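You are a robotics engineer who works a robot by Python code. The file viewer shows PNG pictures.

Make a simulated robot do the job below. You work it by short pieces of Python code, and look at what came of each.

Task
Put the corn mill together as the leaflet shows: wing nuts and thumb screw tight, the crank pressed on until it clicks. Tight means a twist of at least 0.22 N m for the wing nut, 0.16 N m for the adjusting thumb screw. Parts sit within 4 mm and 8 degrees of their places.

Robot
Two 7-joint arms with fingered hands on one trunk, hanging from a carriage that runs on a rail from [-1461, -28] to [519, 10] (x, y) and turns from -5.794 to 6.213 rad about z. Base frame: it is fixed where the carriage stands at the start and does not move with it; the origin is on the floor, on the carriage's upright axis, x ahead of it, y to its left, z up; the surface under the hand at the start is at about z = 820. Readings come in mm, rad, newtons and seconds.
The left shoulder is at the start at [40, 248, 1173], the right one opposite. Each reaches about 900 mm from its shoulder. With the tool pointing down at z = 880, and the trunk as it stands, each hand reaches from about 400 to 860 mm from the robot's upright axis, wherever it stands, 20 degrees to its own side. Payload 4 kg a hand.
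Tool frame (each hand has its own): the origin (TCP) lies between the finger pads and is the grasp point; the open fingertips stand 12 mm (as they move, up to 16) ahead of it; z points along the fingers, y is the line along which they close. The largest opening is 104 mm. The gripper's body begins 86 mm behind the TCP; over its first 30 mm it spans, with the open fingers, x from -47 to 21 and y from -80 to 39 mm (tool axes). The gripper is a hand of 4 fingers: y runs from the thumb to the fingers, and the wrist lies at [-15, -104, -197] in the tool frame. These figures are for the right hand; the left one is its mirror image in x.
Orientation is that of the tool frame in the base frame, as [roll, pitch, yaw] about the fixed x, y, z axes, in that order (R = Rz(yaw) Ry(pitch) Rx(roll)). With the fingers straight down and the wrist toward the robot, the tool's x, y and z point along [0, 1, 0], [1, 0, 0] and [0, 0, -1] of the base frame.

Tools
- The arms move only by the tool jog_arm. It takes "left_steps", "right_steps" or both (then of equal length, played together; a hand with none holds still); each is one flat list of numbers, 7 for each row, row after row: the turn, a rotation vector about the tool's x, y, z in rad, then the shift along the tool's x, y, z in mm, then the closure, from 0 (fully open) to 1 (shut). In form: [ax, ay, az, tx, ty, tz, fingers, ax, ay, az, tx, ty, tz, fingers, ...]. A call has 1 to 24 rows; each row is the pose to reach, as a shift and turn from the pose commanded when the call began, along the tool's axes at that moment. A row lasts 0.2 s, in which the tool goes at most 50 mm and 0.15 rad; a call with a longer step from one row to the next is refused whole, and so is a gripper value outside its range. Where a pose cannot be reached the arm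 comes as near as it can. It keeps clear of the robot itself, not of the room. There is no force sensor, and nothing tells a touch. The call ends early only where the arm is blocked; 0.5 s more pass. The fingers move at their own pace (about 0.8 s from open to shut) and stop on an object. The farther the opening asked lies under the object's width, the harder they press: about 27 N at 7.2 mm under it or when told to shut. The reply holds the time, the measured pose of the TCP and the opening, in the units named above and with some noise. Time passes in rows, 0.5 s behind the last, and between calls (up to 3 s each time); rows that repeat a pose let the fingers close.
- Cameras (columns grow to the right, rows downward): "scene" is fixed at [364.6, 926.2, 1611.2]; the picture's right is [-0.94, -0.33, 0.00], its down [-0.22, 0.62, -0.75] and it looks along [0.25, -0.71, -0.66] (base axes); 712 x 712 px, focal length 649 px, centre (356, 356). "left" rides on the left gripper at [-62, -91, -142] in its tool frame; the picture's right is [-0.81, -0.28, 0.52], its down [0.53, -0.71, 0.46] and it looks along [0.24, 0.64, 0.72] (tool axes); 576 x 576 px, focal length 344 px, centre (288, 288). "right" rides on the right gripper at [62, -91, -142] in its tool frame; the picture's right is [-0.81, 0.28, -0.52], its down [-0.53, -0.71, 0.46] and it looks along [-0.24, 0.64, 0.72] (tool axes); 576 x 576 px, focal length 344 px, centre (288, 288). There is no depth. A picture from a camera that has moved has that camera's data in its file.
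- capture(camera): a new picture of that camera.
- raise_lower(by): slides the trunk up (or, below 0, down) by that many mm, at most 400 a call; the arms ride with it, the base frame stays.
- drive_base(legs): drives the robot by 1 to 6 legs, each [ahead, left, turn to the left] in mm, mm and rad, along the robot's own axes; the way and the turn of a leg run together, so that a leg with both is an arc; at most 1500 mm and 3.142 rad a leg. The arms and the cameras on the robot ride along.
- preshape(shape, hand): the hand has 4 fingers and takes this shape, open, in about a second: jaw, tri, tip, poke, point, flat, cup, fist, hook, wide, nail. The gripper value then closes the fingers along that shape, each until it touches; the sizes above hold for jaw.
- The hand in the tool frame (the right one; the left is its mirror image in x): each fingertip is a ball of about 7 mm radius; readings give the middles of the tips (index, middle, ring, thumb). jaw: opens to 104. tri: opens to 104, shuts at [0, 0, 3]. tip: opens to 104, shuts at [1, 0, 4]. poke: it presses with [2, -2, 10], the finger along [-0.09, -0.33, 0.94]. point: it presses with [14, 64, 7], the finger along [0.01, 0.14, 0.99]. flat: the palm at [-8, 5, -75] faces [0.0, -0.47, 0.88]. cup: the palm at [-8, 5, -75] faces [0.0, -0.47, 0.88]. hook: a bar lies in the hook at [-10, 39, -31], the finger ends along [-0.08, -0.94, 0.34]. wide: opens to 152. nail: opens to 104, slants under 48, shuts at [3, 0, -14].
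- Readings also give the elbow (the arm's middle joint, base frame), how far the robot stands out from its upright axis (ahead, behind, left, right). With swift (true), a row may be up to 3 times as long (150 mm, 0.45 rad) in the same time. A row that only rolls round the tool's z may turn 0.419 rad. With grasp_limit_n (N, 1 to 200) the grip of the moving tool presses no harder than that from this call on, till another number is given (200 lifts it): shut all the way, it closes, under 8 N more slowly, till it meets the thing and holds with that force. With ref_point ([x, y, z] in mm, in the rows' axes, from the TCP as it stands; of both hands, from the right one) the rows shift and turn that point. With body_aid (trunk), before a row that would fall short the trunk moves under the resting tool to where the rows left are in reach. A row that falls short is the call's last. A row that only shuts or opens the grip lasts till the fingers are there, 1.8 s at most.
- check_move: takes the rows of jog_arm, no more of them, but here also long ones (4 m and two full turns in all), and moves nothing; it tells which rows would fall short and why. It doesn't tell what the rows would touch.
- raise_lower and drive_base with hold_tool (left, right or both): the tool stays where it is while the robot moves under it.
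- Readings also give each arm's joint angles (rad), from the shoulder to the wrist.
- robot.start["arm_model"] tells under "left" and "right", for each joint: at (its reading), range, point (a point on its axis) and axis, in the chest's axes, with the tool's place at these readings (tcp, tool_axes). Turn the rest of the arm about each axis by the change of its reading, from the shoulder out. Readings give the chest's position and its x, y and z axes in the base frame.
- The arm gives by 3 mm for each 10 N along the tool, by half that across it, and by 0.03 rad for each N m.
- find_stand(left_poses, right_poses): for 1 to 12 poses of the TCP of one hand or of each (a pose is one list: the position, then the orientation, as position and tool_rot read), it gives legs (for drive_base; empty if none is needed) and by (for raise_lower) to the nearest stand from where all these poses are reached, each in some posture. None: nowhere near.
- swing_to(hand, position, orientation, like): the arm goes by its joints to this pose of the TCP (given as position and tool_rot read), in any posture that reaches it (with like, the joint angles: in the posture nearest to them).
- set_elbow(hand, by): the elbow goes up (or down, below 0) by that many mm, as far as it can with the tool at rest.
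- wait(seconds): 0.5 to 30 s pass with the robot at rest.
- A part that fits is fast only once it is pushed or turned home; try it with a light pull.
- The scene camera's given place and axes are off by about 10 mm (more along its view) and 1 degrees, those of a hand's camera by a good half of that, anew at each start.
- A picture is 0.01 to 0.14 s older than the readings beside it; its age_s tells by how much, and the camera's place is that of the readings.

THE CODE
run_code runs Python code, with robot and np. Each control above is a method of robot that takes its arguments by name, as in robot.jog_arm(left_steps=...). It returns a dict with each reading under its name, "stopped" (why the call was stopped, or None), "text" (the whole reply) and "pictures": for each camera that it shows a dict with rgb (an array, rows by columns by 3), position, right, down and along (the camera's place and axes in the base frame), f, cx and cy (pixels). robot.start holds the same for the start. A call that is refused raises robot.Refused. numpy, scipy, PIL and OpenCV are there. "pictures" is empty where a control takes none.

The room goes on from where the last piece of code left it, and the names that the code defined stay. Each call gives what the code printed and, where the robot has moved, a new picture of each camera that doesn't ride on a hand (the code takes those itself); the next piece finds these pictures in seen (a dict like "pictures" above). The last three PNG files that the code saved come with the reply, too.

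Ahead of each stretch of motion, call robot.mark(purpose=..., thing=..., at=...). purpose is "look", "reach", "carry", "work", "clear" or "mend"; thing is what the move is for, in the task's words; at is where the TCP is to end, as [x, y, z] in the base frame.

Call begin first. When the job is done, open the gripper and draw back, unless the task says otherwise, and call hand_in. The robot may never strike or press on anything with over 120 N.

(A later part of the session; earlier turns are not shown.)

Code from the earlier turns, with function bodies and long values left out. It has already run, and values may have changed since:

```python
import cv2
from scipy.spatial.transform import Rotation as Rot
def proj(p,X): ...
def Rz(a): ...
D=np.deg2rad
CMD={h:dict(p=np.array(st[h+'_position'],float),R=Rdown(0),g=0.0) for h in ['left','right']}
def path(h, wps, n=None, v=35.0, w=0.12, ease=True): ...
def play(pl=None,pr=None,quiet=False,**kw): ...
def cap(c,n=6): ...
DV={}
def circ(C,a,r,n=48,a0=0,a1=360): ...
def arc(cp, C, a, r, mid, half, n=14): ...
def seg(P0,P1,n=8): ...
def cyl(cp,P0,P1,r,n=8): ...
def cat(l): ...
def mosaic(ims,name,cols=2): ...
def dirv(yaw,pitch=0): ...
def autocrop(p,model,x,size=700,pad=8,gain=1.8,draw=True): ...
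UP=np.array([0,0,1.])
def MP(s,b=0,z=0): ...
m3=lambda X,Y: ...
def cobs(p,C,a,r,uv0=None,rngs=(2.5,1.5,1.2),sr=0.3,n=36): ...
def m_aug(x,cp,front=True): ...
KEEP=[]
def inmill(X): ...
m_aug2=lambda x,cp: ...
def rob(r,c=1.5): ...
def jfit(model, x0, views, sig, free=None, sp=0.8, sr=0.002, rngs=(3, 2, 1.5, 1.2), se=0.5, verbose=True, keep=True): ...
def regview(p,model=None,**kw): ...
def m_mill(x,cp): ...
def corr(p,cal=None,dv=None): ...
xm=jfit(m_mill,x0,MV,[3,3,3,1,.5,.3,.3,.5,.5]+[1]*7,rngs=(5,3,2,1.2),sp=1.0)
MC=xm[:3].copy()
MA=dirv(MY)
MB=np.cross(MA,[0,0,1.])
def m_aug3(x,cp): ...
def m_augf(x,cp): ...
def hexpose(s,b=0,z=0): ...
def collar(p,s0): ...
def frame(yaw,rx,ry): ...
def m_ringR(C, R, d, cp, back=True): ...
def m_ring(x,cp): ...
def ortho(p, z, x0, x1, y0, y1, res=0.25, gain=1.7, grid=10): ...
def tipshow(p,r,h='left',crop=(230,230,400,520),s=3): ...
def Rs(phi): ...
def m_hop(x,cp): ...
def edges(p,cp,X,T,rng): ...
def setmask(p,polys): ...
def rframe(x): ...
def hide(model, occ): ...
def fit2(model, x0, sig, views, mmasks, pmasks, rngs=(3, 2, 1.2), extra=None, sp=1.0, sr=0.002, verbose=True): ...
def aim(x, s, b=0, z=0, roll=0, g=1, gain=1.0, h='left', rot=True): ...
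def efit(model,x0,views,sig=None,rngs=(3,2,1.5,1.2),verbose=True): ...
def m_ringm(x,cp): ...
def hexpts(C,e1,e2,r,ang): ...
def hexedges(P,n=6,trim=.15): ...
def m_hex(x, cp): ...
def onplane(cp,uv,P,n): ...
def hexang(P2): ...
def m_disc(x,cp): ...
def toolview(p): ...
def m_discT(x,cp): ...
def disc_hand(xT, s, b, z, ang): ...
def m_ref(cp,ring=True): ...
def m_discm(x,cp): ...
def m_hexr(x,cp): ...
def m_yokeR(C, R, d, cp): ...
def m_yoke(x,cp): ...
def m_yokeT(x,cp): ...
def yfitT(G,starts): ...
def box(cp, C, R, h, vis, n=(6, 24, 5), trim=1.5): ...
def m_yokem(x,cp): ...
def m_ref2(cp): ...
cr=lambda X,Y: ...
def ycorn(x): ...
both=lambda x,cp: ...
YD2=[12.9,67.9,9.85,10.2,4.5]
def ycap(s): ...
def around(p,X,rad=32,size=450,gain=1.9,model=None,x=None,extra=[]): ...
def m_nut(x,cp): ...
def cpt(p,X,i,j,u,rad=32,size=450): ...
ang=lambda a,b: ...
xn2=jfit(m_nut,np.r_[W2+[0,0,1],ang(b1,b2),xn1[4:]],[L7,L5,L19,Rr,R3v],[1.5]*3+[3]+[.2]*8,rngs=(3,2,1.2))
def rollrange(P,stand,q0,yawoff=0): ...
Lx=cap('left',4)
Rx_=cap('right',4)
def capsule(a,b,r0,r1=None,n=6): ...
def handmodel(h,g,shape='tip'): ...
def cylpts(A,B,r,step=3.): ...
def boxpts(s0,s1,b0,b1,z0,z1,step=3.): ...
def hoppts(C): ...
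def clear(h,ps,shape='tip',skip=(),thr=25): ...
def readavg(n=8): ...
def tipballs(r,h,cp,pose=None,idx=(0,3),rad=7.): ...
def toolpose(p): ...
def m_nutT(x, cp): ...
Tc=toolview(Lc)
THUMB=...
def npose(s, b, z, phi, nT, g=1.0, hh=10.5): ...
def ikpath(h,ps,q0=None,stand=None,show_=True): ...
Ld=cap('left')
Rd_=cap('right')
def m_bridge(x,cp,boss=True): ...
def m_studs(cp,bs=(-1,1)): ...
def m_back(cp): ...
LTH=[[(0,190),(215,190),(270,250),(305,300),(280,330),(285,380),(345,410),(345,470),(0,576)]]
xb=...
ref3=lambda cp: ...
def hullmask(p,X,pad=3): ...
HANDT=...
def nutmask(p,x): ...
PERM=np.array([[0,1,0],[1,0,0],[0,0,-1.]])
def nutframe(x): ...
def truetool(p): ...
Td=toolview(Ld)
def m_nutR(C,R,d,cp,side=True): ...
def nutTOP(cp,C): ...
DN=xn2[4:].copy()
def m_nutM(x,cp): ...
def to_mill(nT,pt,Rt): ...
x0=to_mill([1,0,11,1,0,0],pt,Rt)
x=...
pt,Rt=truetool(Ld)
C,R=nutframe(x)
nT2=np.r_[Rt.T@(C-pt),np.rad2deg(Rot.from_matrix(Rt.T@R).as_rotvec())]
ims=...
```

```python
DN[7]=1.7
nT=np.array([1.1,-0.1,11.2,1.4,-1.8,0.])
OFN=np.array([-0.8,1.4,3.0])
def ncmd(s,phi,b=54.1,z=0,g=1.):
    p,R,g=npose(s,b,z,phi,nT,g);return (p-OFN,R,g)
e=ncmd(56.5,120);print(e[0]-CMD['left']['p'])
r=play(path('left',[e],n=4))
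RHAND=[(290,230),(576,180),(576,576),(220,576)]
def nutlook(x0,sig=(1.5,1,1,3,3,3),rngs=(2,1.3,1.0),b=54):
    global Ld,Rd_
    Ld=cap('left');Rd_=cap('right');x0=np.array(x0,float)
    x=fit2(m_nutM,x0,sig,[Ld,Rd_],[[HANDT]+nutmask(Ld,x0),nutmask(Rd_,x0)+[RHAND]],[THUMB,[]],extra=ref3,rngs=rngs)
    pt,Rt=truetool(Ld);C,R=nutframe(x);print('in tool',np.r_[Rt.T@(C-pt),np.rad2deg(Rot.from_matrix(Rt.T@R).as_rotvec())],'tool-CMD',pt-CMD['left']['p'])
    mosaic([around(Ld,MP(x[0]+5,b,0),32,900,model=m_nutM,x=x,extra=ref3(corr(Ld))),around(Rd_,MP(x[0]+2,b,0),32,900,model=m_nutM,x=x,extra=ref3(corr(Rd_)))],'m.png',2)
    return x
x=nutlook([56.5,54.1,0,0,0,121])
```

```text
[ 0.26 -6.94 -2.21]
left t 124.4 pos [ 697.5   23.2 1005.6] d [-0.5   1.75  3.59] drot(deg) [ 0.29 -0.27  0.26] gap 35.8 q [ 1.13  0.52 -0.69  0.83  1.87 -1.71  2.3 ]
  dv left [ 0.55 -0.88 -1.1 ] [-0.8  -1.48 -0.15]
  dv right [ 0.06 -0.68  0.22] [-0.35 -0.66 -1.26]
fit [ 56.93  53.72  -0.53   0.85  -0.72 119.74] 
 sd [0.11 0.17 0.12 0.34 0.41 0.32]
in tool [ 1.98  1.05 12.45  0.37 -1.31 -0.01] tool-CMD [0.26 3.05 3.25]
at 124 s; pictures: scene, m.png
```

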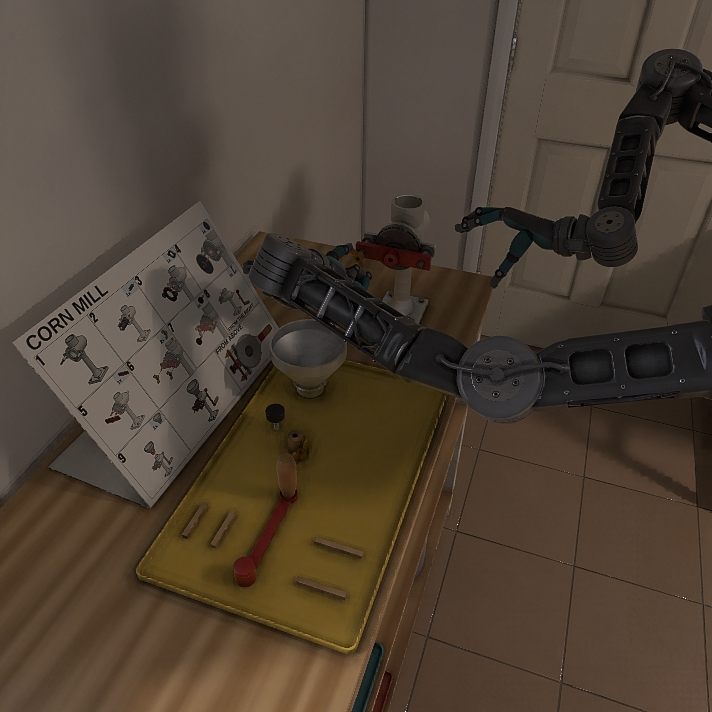

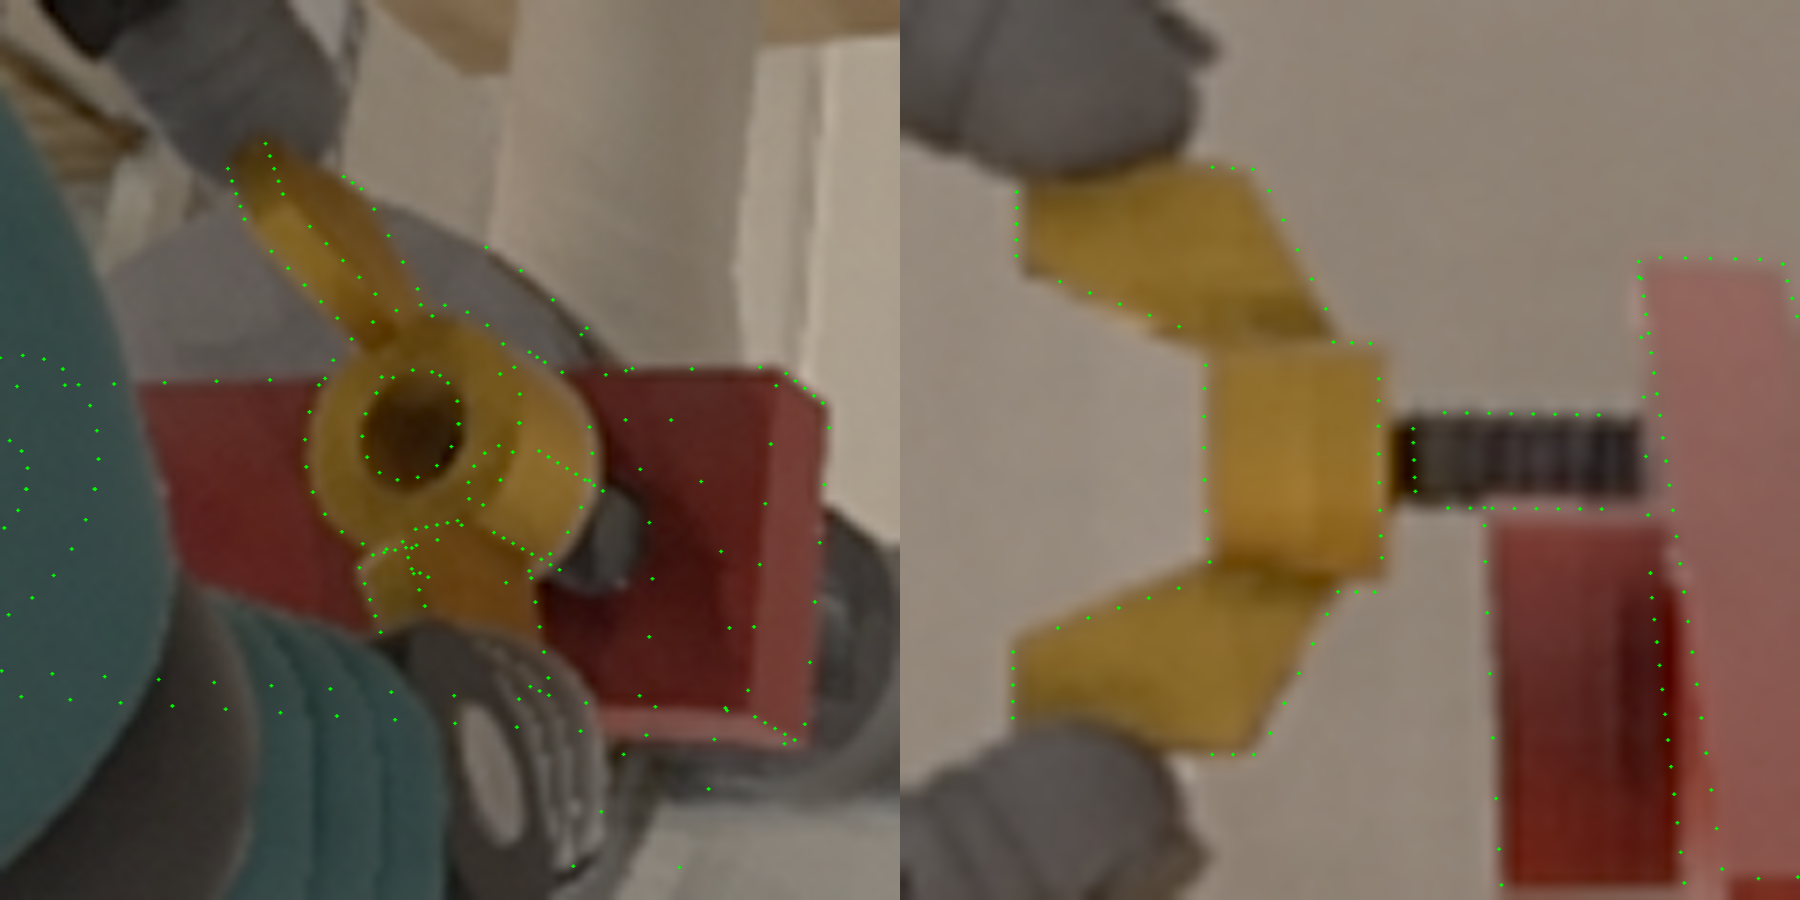

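```python
OFN=np.array([-1.0,1.8,2.8])
robot.mark(purpose='work',thing='wing nut',at=[float(v) for v in MP(62,54,0)])
e=ncmd(53,120)
r=play(path('left',[e],n=3))
x=nutlook([53.5,54.1,0,0,0,120],rngs=(3,2,1.3,1.0),sig=(2.5,1,1,3,3,3))
```

```text
left t 125.3 pos [ 698.2   17.  1004.6] d [-0.07 -0.55  2.39] drot(deg) [ 0.29 -0.27  0.15] gap 35.8 q [ 1.13  0.51 -0.69  0.82  1.87 -1.7   2.3 ]
  dv left [ 1.61 -1.17 -0.84] [ 0.33  0.06 -0.18]
  dv right [0.46 0.19 0.81] [-0.52 -0.67 -1.3 ]
fit [ 52.15  54.68  -0.18   0.86   0.92 120.08] 
 sd [0.11 0.16 0.11 0.34 0.4  0.35]
in tool [ 1.34 -0.38 10.8   1.36 -2.66 -0.53] tool-CMD [-0.55  0.57  2.5 ]
at 125 s; pictures: scene, m.png
```

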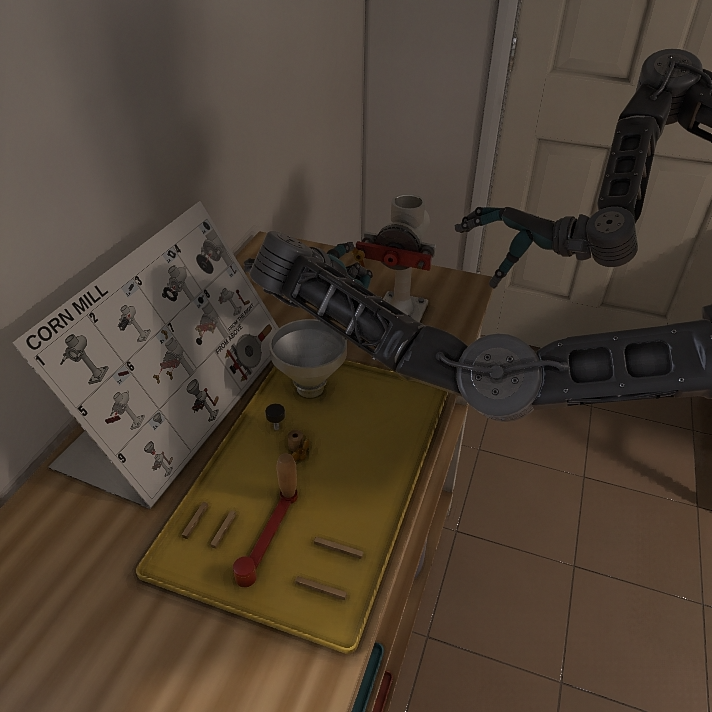

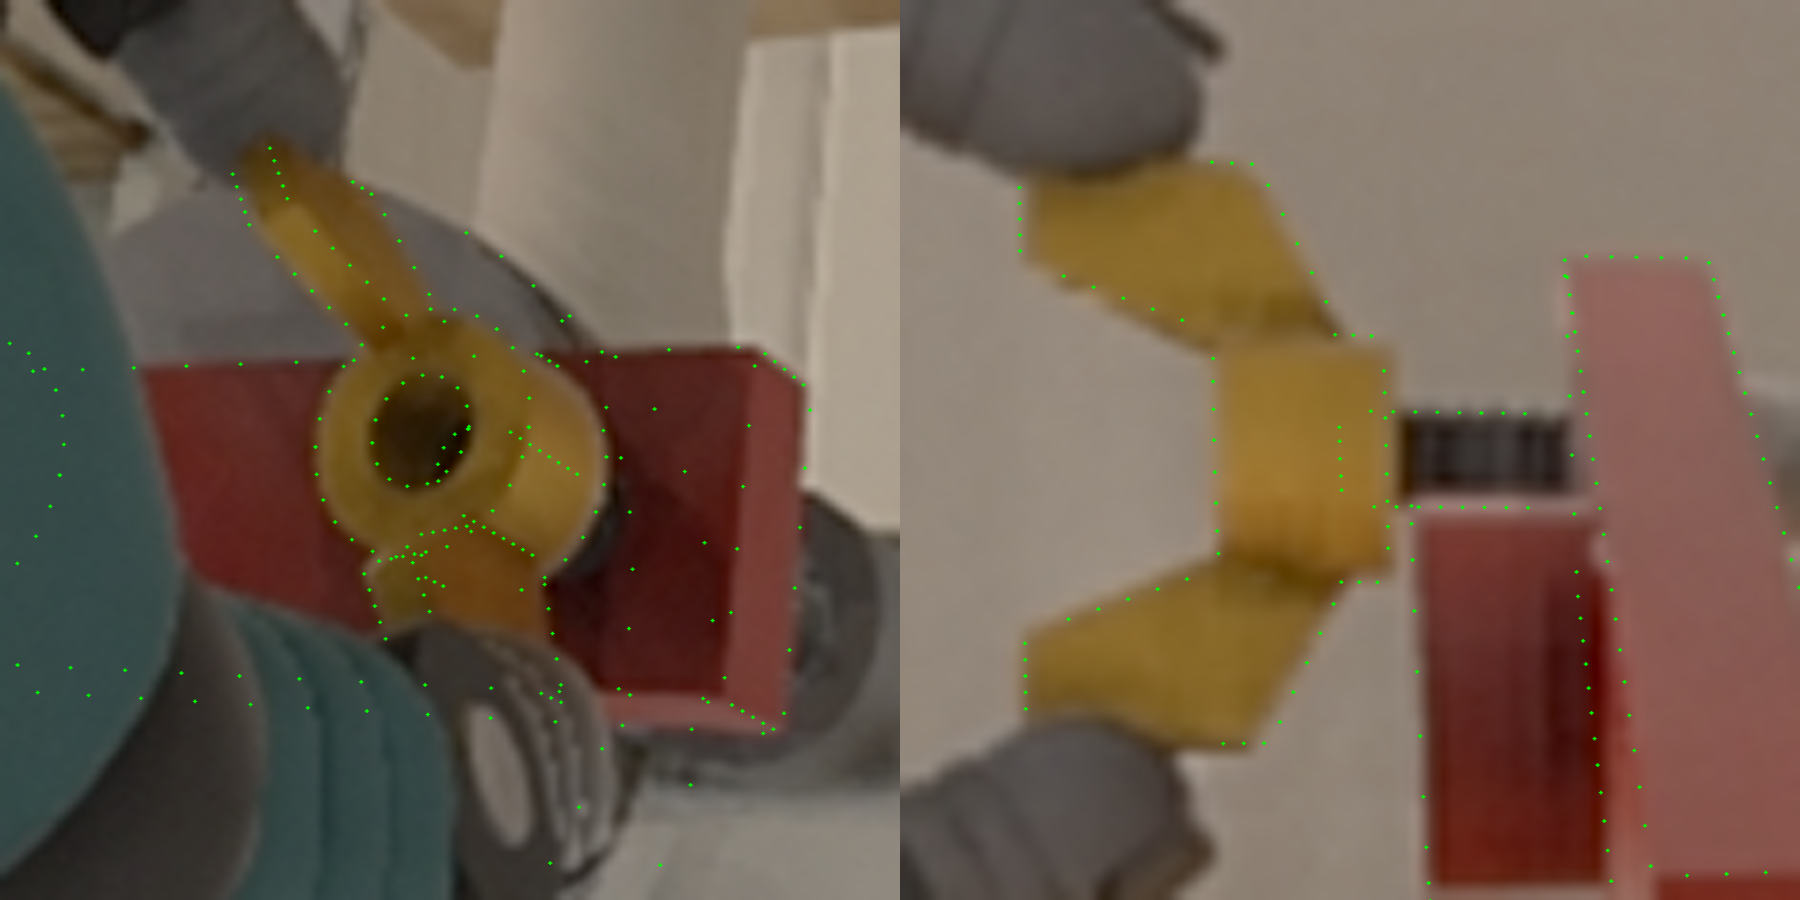

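```python
OFN=np.array([-0.7,1.0,2.7])
e=ncmd(46.5,120)
r=play(path('left',[e],n=4))
x=nutlook([47.5,54.1,0,0,0,120],rngs=(3,2,1.3,1.0),sig=(2.5,1,1,3,3,3))
```

```text
left t 126.6 pos [ 698.4   11.7 1004.5] d [ 0.32 -0.15  2.19] drot(deg) [ 0.24 -0.33  0.35] gap 36.1 q [ 1.13  0.5  -0.7   0.82  1.87 -1.7   2.31]
  dv left [ 2.58 -0.81 -0.77] [-0.58  0.53  1.61]
  dv right [ 1.31 -0.11  1.6 ] [-0.52 -0.42 -1.17]
fit [ 45.74  54.71   0.16  -1.27   2.11 121.22] 
 sd [0.12 0.17 0.13 0.4  0.41 0.33]
in tool [ 1.48 -0.15 11.    3.77 -2.58 -1.68] tool-CMD [-0.2   0.04  2.47]
at 127 s; pictures: scene, m.png
```

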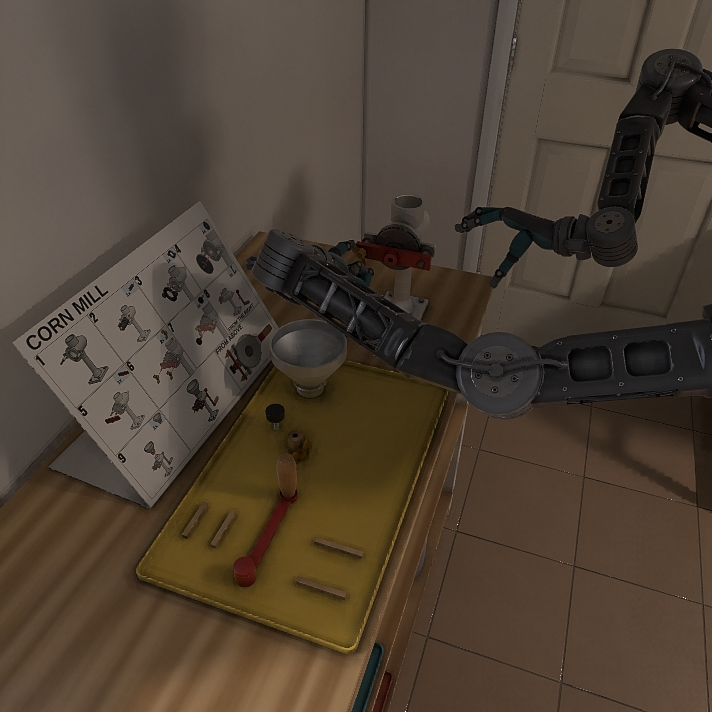

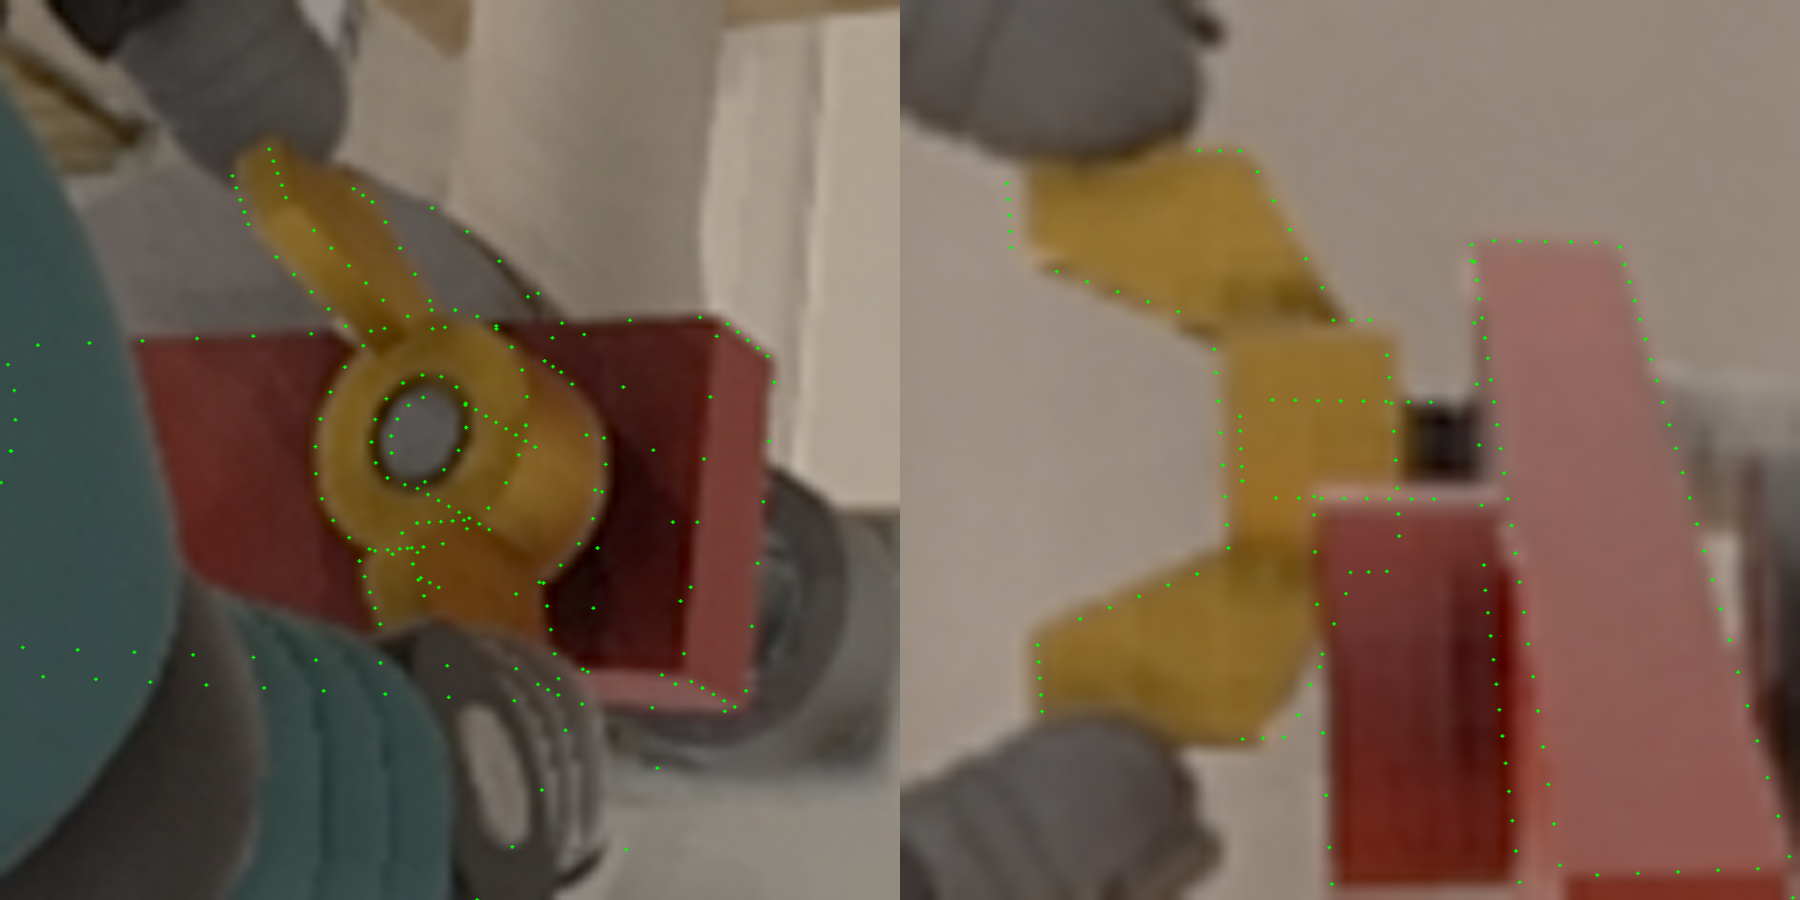

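```python
OFN=np.array([-0.4,0.2,2.6])
e=ncmd(40.0,120)
r=play(path('left',[e],n=4))
x=nutlook([41.5,54.1,0,0,0,120],rngs=(2,1.3,1.0),sig=(2.5,0.5,0.5,1,1,3))
```

```text
left t 127.4 pos [ 697.9   10.  1005.5] d [-0.    3.85  3.09] drot(deg) [ 0.34 -0.33  0.46] gap 36.4 q [ 1.13  0.5  -0.69  0.82  1.86 -1.69  2.31]
  dv left [ 0.93  0.94 -2.09] [0.04 0.25 2.03]
  dv right [-0.23  1.12  1.76] [-0.17  1.26 -0.95]
fit [ 40.84  52.47  -0.78  -0.31  -0.48 121.98] 
 sd [0.16 0.18 0.13 0.44 0.5  0.38]
in tool [ 2.39  0.87 13.66  1.61 -0.67 -2.28] tool-CMD [-0.39  3.46  2.08]
at 127 s; pictures: scene, m.png
```

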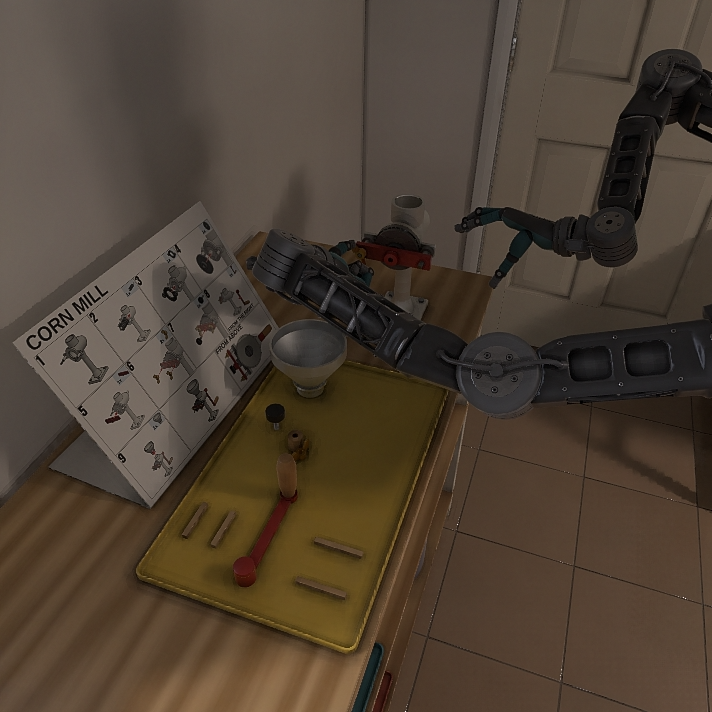

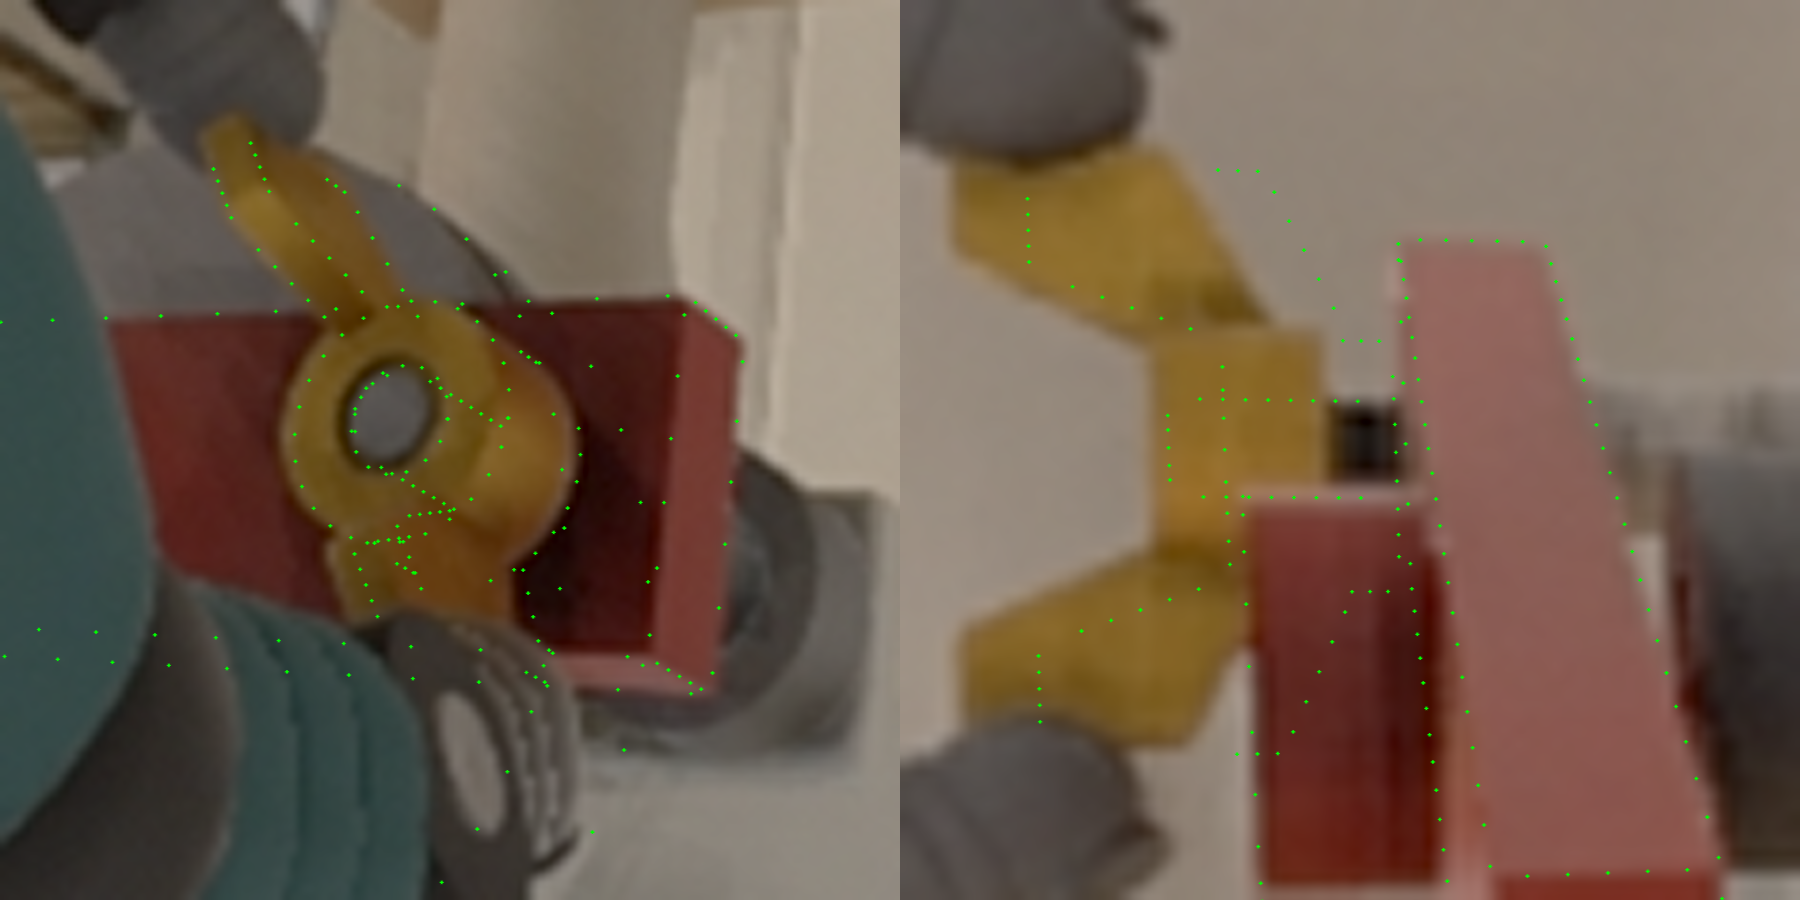

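```python
OFN=np.array([-0.5,0.4,2.4])
ph=np.r_[117,np.linspace(110,-10,16),-15]
pl=[ncmd(np.interp(f,[-15,100,120],[41.3,42,40.5]),f) for f in ph]
r=play(pl);print(r['left_fingertips'])
def nutlook(x0,sig=(1.5,.4,.4,.7,.7,3),rngs=(2,1.3,1.0),b=54,thumb=True):
    global Ld,Rd_
    Ld=cap('left');Rd_=cap('right');x0=np.array(x0,float)
    x=fit2(m_nutM,x0,sig,[Ld,Rd_],[[HANDT]+nutmask(Ld,x0),nutmask(Rd_,x0)+[RHAND]],[THUMB,[]],extra=ref3,rngs=rngs)
    pt,Rt=truetool(Ld);C,R=nutframe(x);print('in tool',np.r_[Rt.T@(C-pt),np.rad2deg(Rot.from_matrix(Rt.T@R).as_rotvec())],'tool-CMD',pt-CMD['left']['p'])
    mosaic([around(Ld,MP(x[0]+5,b,0),32,900,model=m_nutM,x=x,extra=ref3(corr(Ld))),around(Rd_,MP(x[0]+2,b,0),32,900,model=m_nutM,x=x,extra=ref3(corr(Rd_)))],'m.png',2)
    return x
Rstart=Rd_;Lstart=Ld
x=nutlook([44.5,54.1,0,0,0,-14])
```

```text
left t 131.5 pos [ 696.3    9.  1007. ] d [0.21 1.78 2.46] drot(deg) [ 0.06 -0.25  0.41] gap 36.7 q [ 0.38  0.45 -0.2   1.53  1.89 -0.47  0.04]
[[-0.1, 26.5, 4.0], [9.0, -2.3, -59.8], [25.5, -3.7, -65.9], [0.7, -25.4, 2.9]]
  dv left [ 1.99 -1.02 -0.49] [1.12 1.03 1.16]
  dv right [0.74 1.64 2.18] [-0.2   1.4  -0.91]
fit [ 45.42  54.15   0.12   0.56   0.43 -14.47] 
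 sd [0.11 0.16 0.11 0.35 0.31 0.25]
in tool [ 1.97 -1.97  7.47  1.71 -1.34 -0.93] tool-CMD [1.06 0.85 3.87]
at 131 s; pictures: scene, m.png
```

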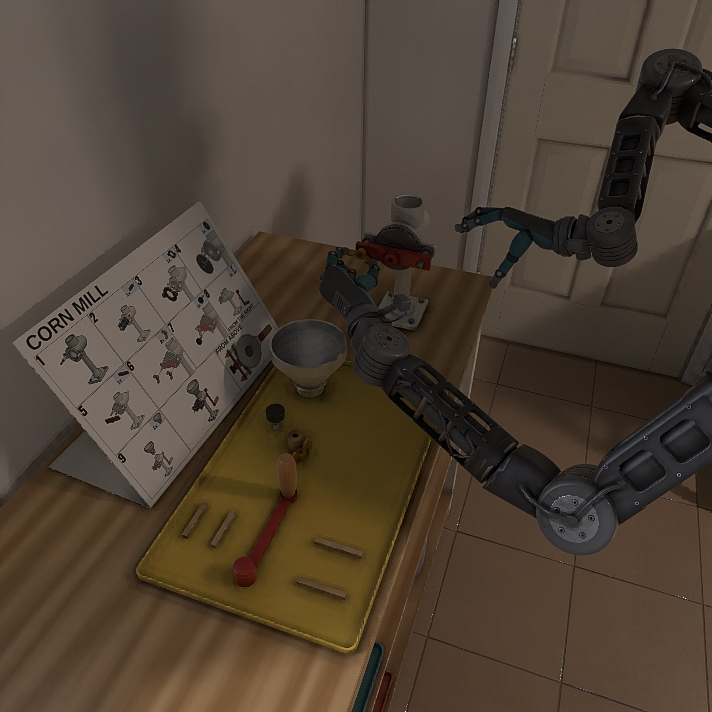

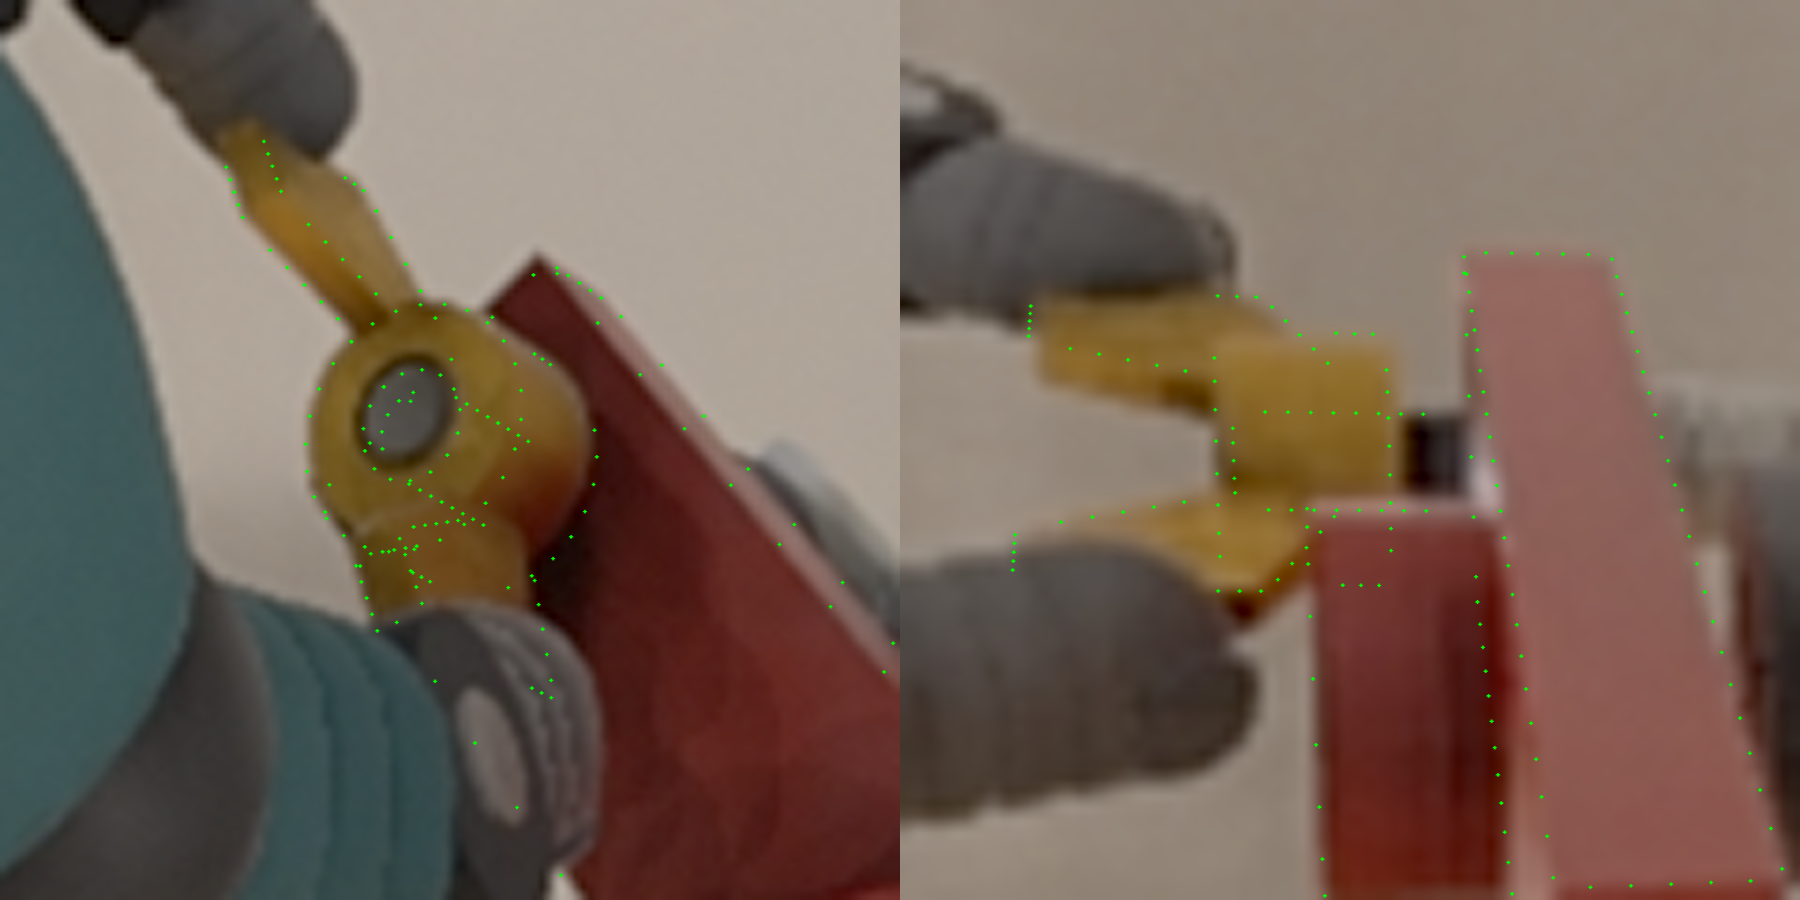

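```python
import matplotlib
```

```text
Traceback (most recent call last):
  File "code110", line 1, in <module>
    import matplotlib
ModuleNotFoundError: No module named 'matplotlib'
at 131 s; pictures: none, as the robot has not moved
```

```python
DVR=DV[id(Rx_)].copy()
def sideimg(p,b,s0=30,s1=75,z0=-25,z1=25,res=0.08,dv=None):
    ss=np.arange(s1,s0,-res);zs=np.arange(z1,z0,-res);S_,Z_=np.meshgrid(ss,zs)
    X=MC+S_[...,None]*MA+b*MB+Z_[...,None]*UP
    uv=proj(corr(p,dv=DVR if dv is None else dv),X)-.5
    return cv2.remap(p['rgbf'],uv[...,0].astype(np.float32),uv[...,1].astype(np.float32),cv2.INTER_CUBIC),ss,zs
def sideshow(p,b,**kw):
    a,ss,zs=sideimg(p,b,**kw);a=(np.clip(a*1.9/255,0,1)**0.7*255).astype(np.uint8).copy()
    for s in range(int(np.ceil(ss[-1]/5)*5),int(ss[0])+1,5):
        i=int(np.argmin(abs(ss-s)));cv2.line(a,(i,0),(i,14),(0,255,255),1);cv2.putText(a,str(s),(i-9,28),0,0.45,(0,255,255),1)
        for z in range(-20,21,5): cv2.circle(a,(i,int(np.argmin(abs(zs-z)))),1,(0,255,255),-1)
    return a
def sedges(p,b,z0,z1,s0=36,s1=62):
    a,ss,zs=sideimg(p,b,s0,s1,z0,z1,0.05);y=(a[...,0]+a[...,1])/2-a[...,2];y=y.mean(0);g=np.gradient(cv2.GaussianBlur(y[None],(0,0),6)[0])
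    return round(float(ss[np.argmax(g)]),2),round(float(ss[np.argmin(g)]),2)
for p in (Rstart,Rd_): print(sedges(p,47,2,6),sedges(p,47,5,8))
mosaic([sideshow(Rstart,48),sideshow(Rd_,48)],'m.png',2)
```

```text
(56.75, 45.85) (56.55, 45.9)
(56.6, 45.3) (56.7, 45.35)
at 131 s; pictures: m.png
```

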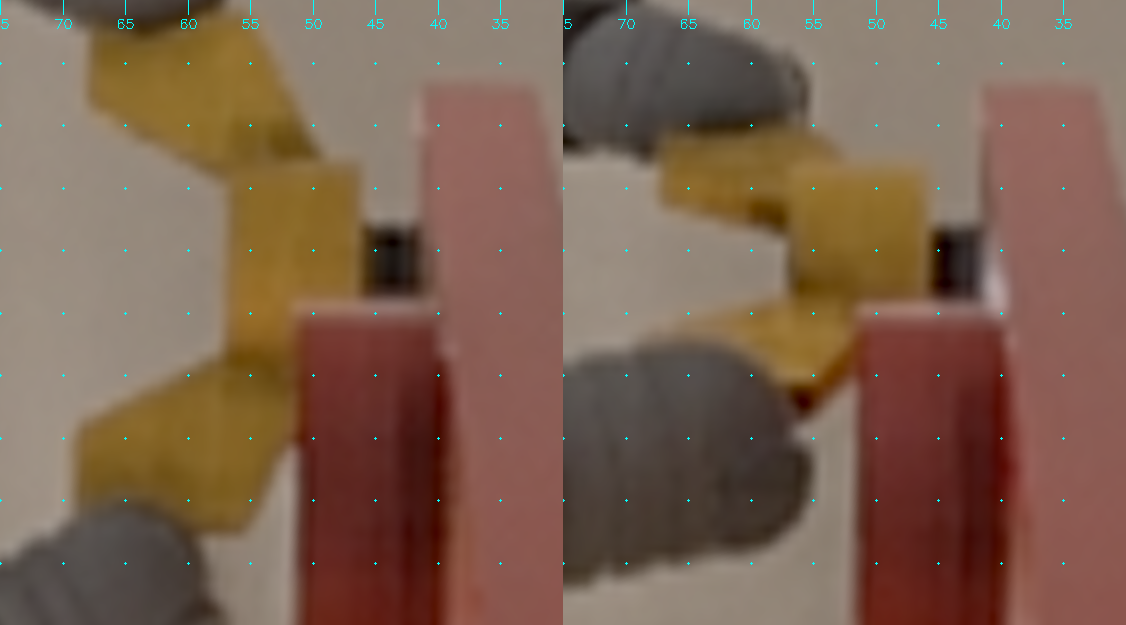

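```python
def prof(p,b,z0,z1,s0,s1,f):
    a,ss,zs=sideimg(p,b,s0,s1,z0,z1,0.05);return ss,f(a).mean(0)
def half(ss,y):
    y0,y1=y[:8].mean(),y[-8:].mean();t=(y-y0)/(y1-y0);return round(float(ss[0]+(ss[-1]-ss[0])*(1-t.mean())),2)
RG=lambda a:a[...,0]-a[...,1];YB_=lambda a:(a[...,0]+a[...,1])/2-a[...,2];BL=lambda a:a[...,2]
for p in (Rstart,Rd_):
    print('base',half(*prof(p,48,3.5,6,43.3,48.5,BL)),half(*prof(p,48,3.5,6,43.3,48.5,YB_)),'bridge',half(*prof(p,48,7,12,38,45,RG)),'boss',half(*prof(p,48,-24,-18,48,55,BL)),'rear',half(*prof(p,48,3,9,27,35,RG)))
print(np.round(prof(Rstart,48,3.5,6,38,60,BL)[1][::10]));print(np.round(prof(Rd_,48,3.5,6,38,60,BL)[1][::10]))
mosaic([around(toolview(Lstart),[1.5,-1,9],10,700),around(toolview(Ld),[1.5,-1,9],10,700)],'m.png',2)
```

```text
base 44.92 45.92 bridge 41.23 boss 51.05 rear 29.69
base 156.66 45.63 bridge 40.56 boss 51.67 rear 29.62
[47. 47. 47. 46. 45. 42. 31. 20. 15. 11. 10. 10.  9.  9. 10. 11. 11.  9.
  8.  9.  9.  9.  9.  9.  9. 10. 13. 13.  7.  3.  4.  4.  3.  2.  5.  7.
  5. 12. 20. 23. 28. 32. 32. 31.]
[46. 46. 45. 45. 46. 39. 23. 13. 12. 10.  8.  7.  8.  8.  7.  8.  9.  9.
  8.  8.  8.  7.  7.  7.  7.  7.  9. 14. 13.  3. -1.  0.  3.  7. 10.  9.
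 16. 27. 40. 45. 40. 35. 32. 31.]
at 131 s; pictures: m.png
```

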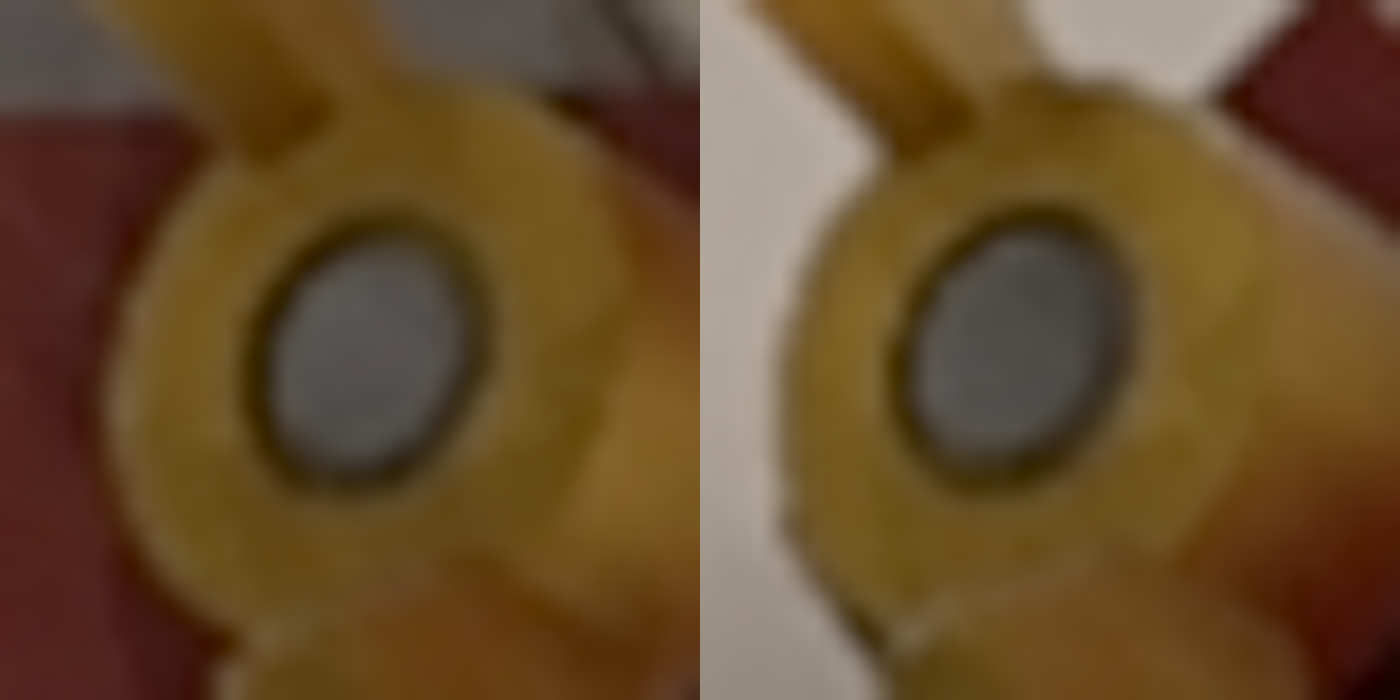

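```python
R1s=Rd_
c=CMD['left'];p0=c['p'].copy()
r=play([(p0+MA*d,c['R'],1.) for d in (1.5,3.5,4.5)]);print(r['left_fingertips'])
Rd_=cap('right');Ld=cap('left')
for p in (R1s,Rd_): print(sedges(p,47,5,8))
mosaic([sideshow(R1s,48),sideshow(Rd_,48),around(toolview(Ld),[1.5,-1,9],25,562)],'m.png',3)
```

```text
left t 132.3 pos [ 696.2   10.4 1006.1] d [ 0.19 -1.32  1.56] drot(deg) [ 0.12 -0.25  0.02] gap 36.0 q [ 0.38  0.45 -0.2   1.53  1.9  -0.49  0.04]
[[-0.1, 26.5, 4.0], [9.0, -2.3, -59.8], [25.5, -3.7, -65.9], [0.4, -25.9, 2.8]]
(56.7, 45.35)
(55.4, 44.25)
at 132 s; pictures: scene, m.png
```

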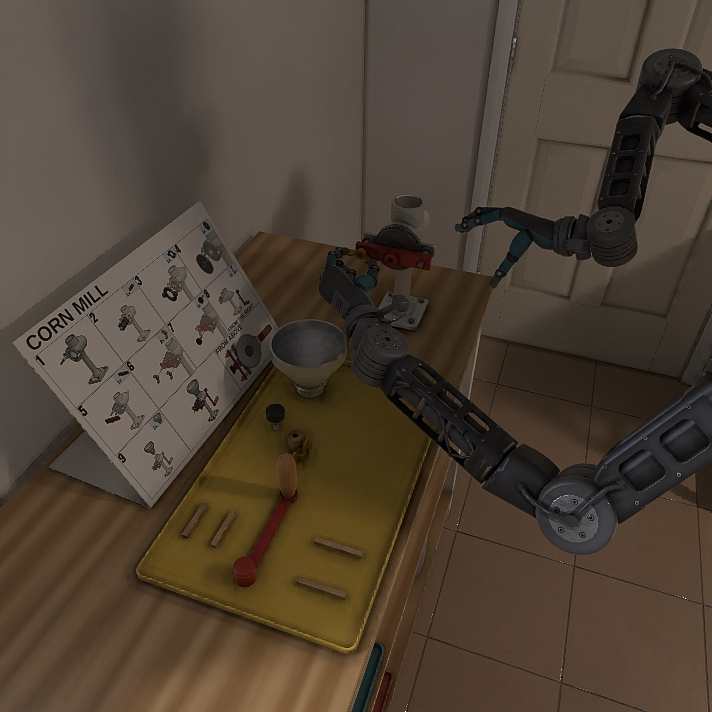

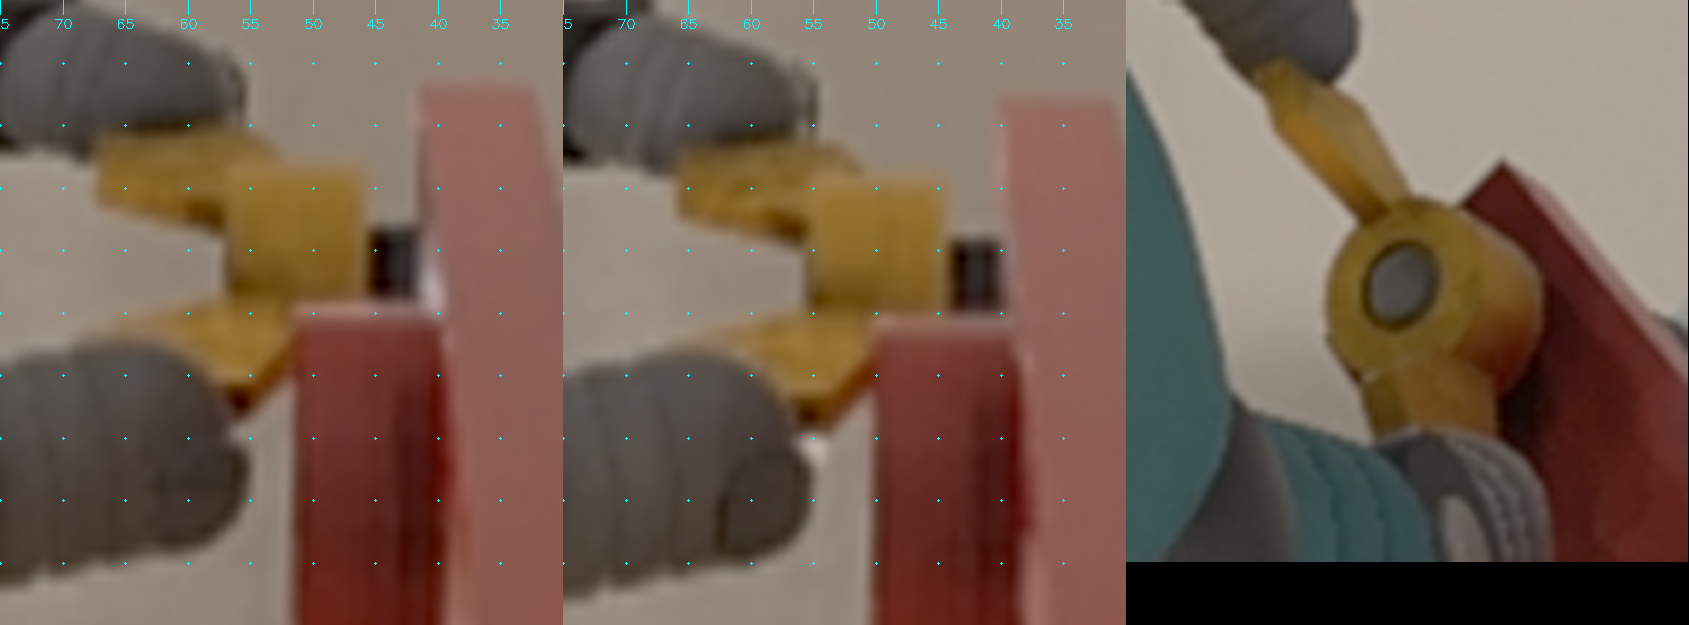

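```python
TIPI=np.array([1.2,58,2.6]);OFN=np.array([-0.3,0.3,2.2])
def fpose(s,b,r,th,phi,g=0.,tip=None):
    R=Rs(phi);return (MP(s,b+r*np.cos(D(th)),-r*np.sin(D(th)))-R@(TIPI if tip is None else tip)-OFN,R,g)
def spin(b,th0,th1,s0,s1,phi,r=20.3,step=30.):
    n=int(np.ceil(abs(th1-th0)/step));return [fpose(s0+(s1-s0)*i/n,b,r,th0+(th1-th0)*i/n,phi) for i in range(1,n+1)]
c=CMD['left'];PH=55
e=fpose(78,54.1,20,62,PH)
pl1=[(c['p']-MA*2,c['R'],0.45),(c['p']+MA*2,c['R'],0.42)]
save=dict(CMD['left']);CMD['left']=dict(p=pl1[-1][0],R=pl1[-1][1],g=pl1[-1][2])
pl2=path('left',[(c['p']+MA*17,Rs(-8),0.35),e],v=25,w=0.135);CMD['left']=save
pl3=[fpose(68,54.1,20,58,PH),fpose(61,54.1,20,45,PH)]+spin(54.1,45,12-720,60,57.5,PH)
print(len(pl2),len(pl3));clear('left',pl1+pl2,thr=25);clear('left',pl3,thr=40);o=ikpath('left',pl1+pl2+pl3)
def fixR(p,ref=None):
    ref=ref or Rx_;q=dict(p)
    for k in ('position','right','down','along'): q[k]=ref[k]
    DV[id(q)]=DV[id(ref)].copy();KEEP.append(q);return q
for p in (Rx_,Rstart,R1s,Rd_):
    a=Rx_['rgbf'][190:330,180:300].mean(2);b_=p['rgbf'][190:330,180:300].mean(2)
    w=np.eye(2,3,dtype=np.float32);cv2.findTransformECC(a,b_,w,cv2.MOTION_TRANSLATION);print(w[:,2],sedges(fixR(p),47,5,8))
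```

```text
11 28
{('mill', 'thumb'): (8.4, 0), ('mill', 'fingers'): (21.3, 12), ('hopper', 'palm'): (21.4, 2), ('hopper', 'wrist'): (23.9, 1)} of 13
{('mill', 'fingers'): (6.3, 19)} of 28
max err 0.0 min margin 0.72 last q [ 0.73  0.73 -0.48  1.62  1.44 -1.03  1.9 ] elbow [ 332.  384. 1004.]
[-0. -0.] (39.55, 55.6)
[ 0.61 -0.16] (55.05, 44.8)
[-0.15 -0.16] (55.85, 44.8)
[-0.91  0.08] (56.55, 45.6)
at 132 s; pictures: none, as the robot has not moved
```

```python
def regR(p,box=(190,330,185,300)):
    y0,y1,x0,x1=box;a=Rx_['rgbf'][y0:y1,x0:x1].mean(2);b_=p['rgbf'][y0:y1,x0:x1].mean(2)
    w=np.eye(2,3,dtype=np.float32);cv2.findTransformECC(a,b_,w,cv2.MOTION_TRANSLATION)
    q=fixR(p);q['rgbf']=cv2.warpAffine(p['rgbf'],w,(576,576),flags=cv2.INTER_CUBIC|cv2.WARP_INVERSE_MAP);q['shift']=w[:,2];return q
pl3=[fpose(68,54.1,20,58,PH),fpose(61,54.1,20,45,PH)]+spin(54.1,45,12-540,60,58,PH)
r=play(pl1+pl2,quiet=True);print(r['left_fingertips'],r['left_finger_gap'])
r=play(pl3);print(r['left_fingertips'])
Rd_=regR(cap('right'));Ld=cap('left')
print(Rd_['shift'],sedges(Rd_,47,5,8))
x=np.array([43,54.1,0,0,0,-15-540.])
mosaic([sideshow(regR(R1s),48),sideshow(Rd_,48),around(Ld,MP(55,54,0),35,625,model=m_nutM,x=x)],'m.png',3)
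```

```text
[[0.2, 58.9, 1.9], [8.2, -3.9, -48.3], [24.9, -6.8, -55.1], [0.1, -60.3, 1.1]] 91.7
left t 140.1 pos [ 643.2    3.6 1057.5] d [-1.14 -0.43  1.7 ] drot(deg) [-0.08 -0.18  0.08] gap 97.9 q [ 0.81  0.96 -0.7   1.79  1.55 -0.84  2.03]
[[-0.5, 58.3, 2.0], [8.2, -3.9, -48.3], [24.9, -6.8, -55.1], [0.1, -58.3, 0.5]]
[-0.2  -0.04] (54.1, 43.9)
at 143 s; pictures: scene, m.png
```

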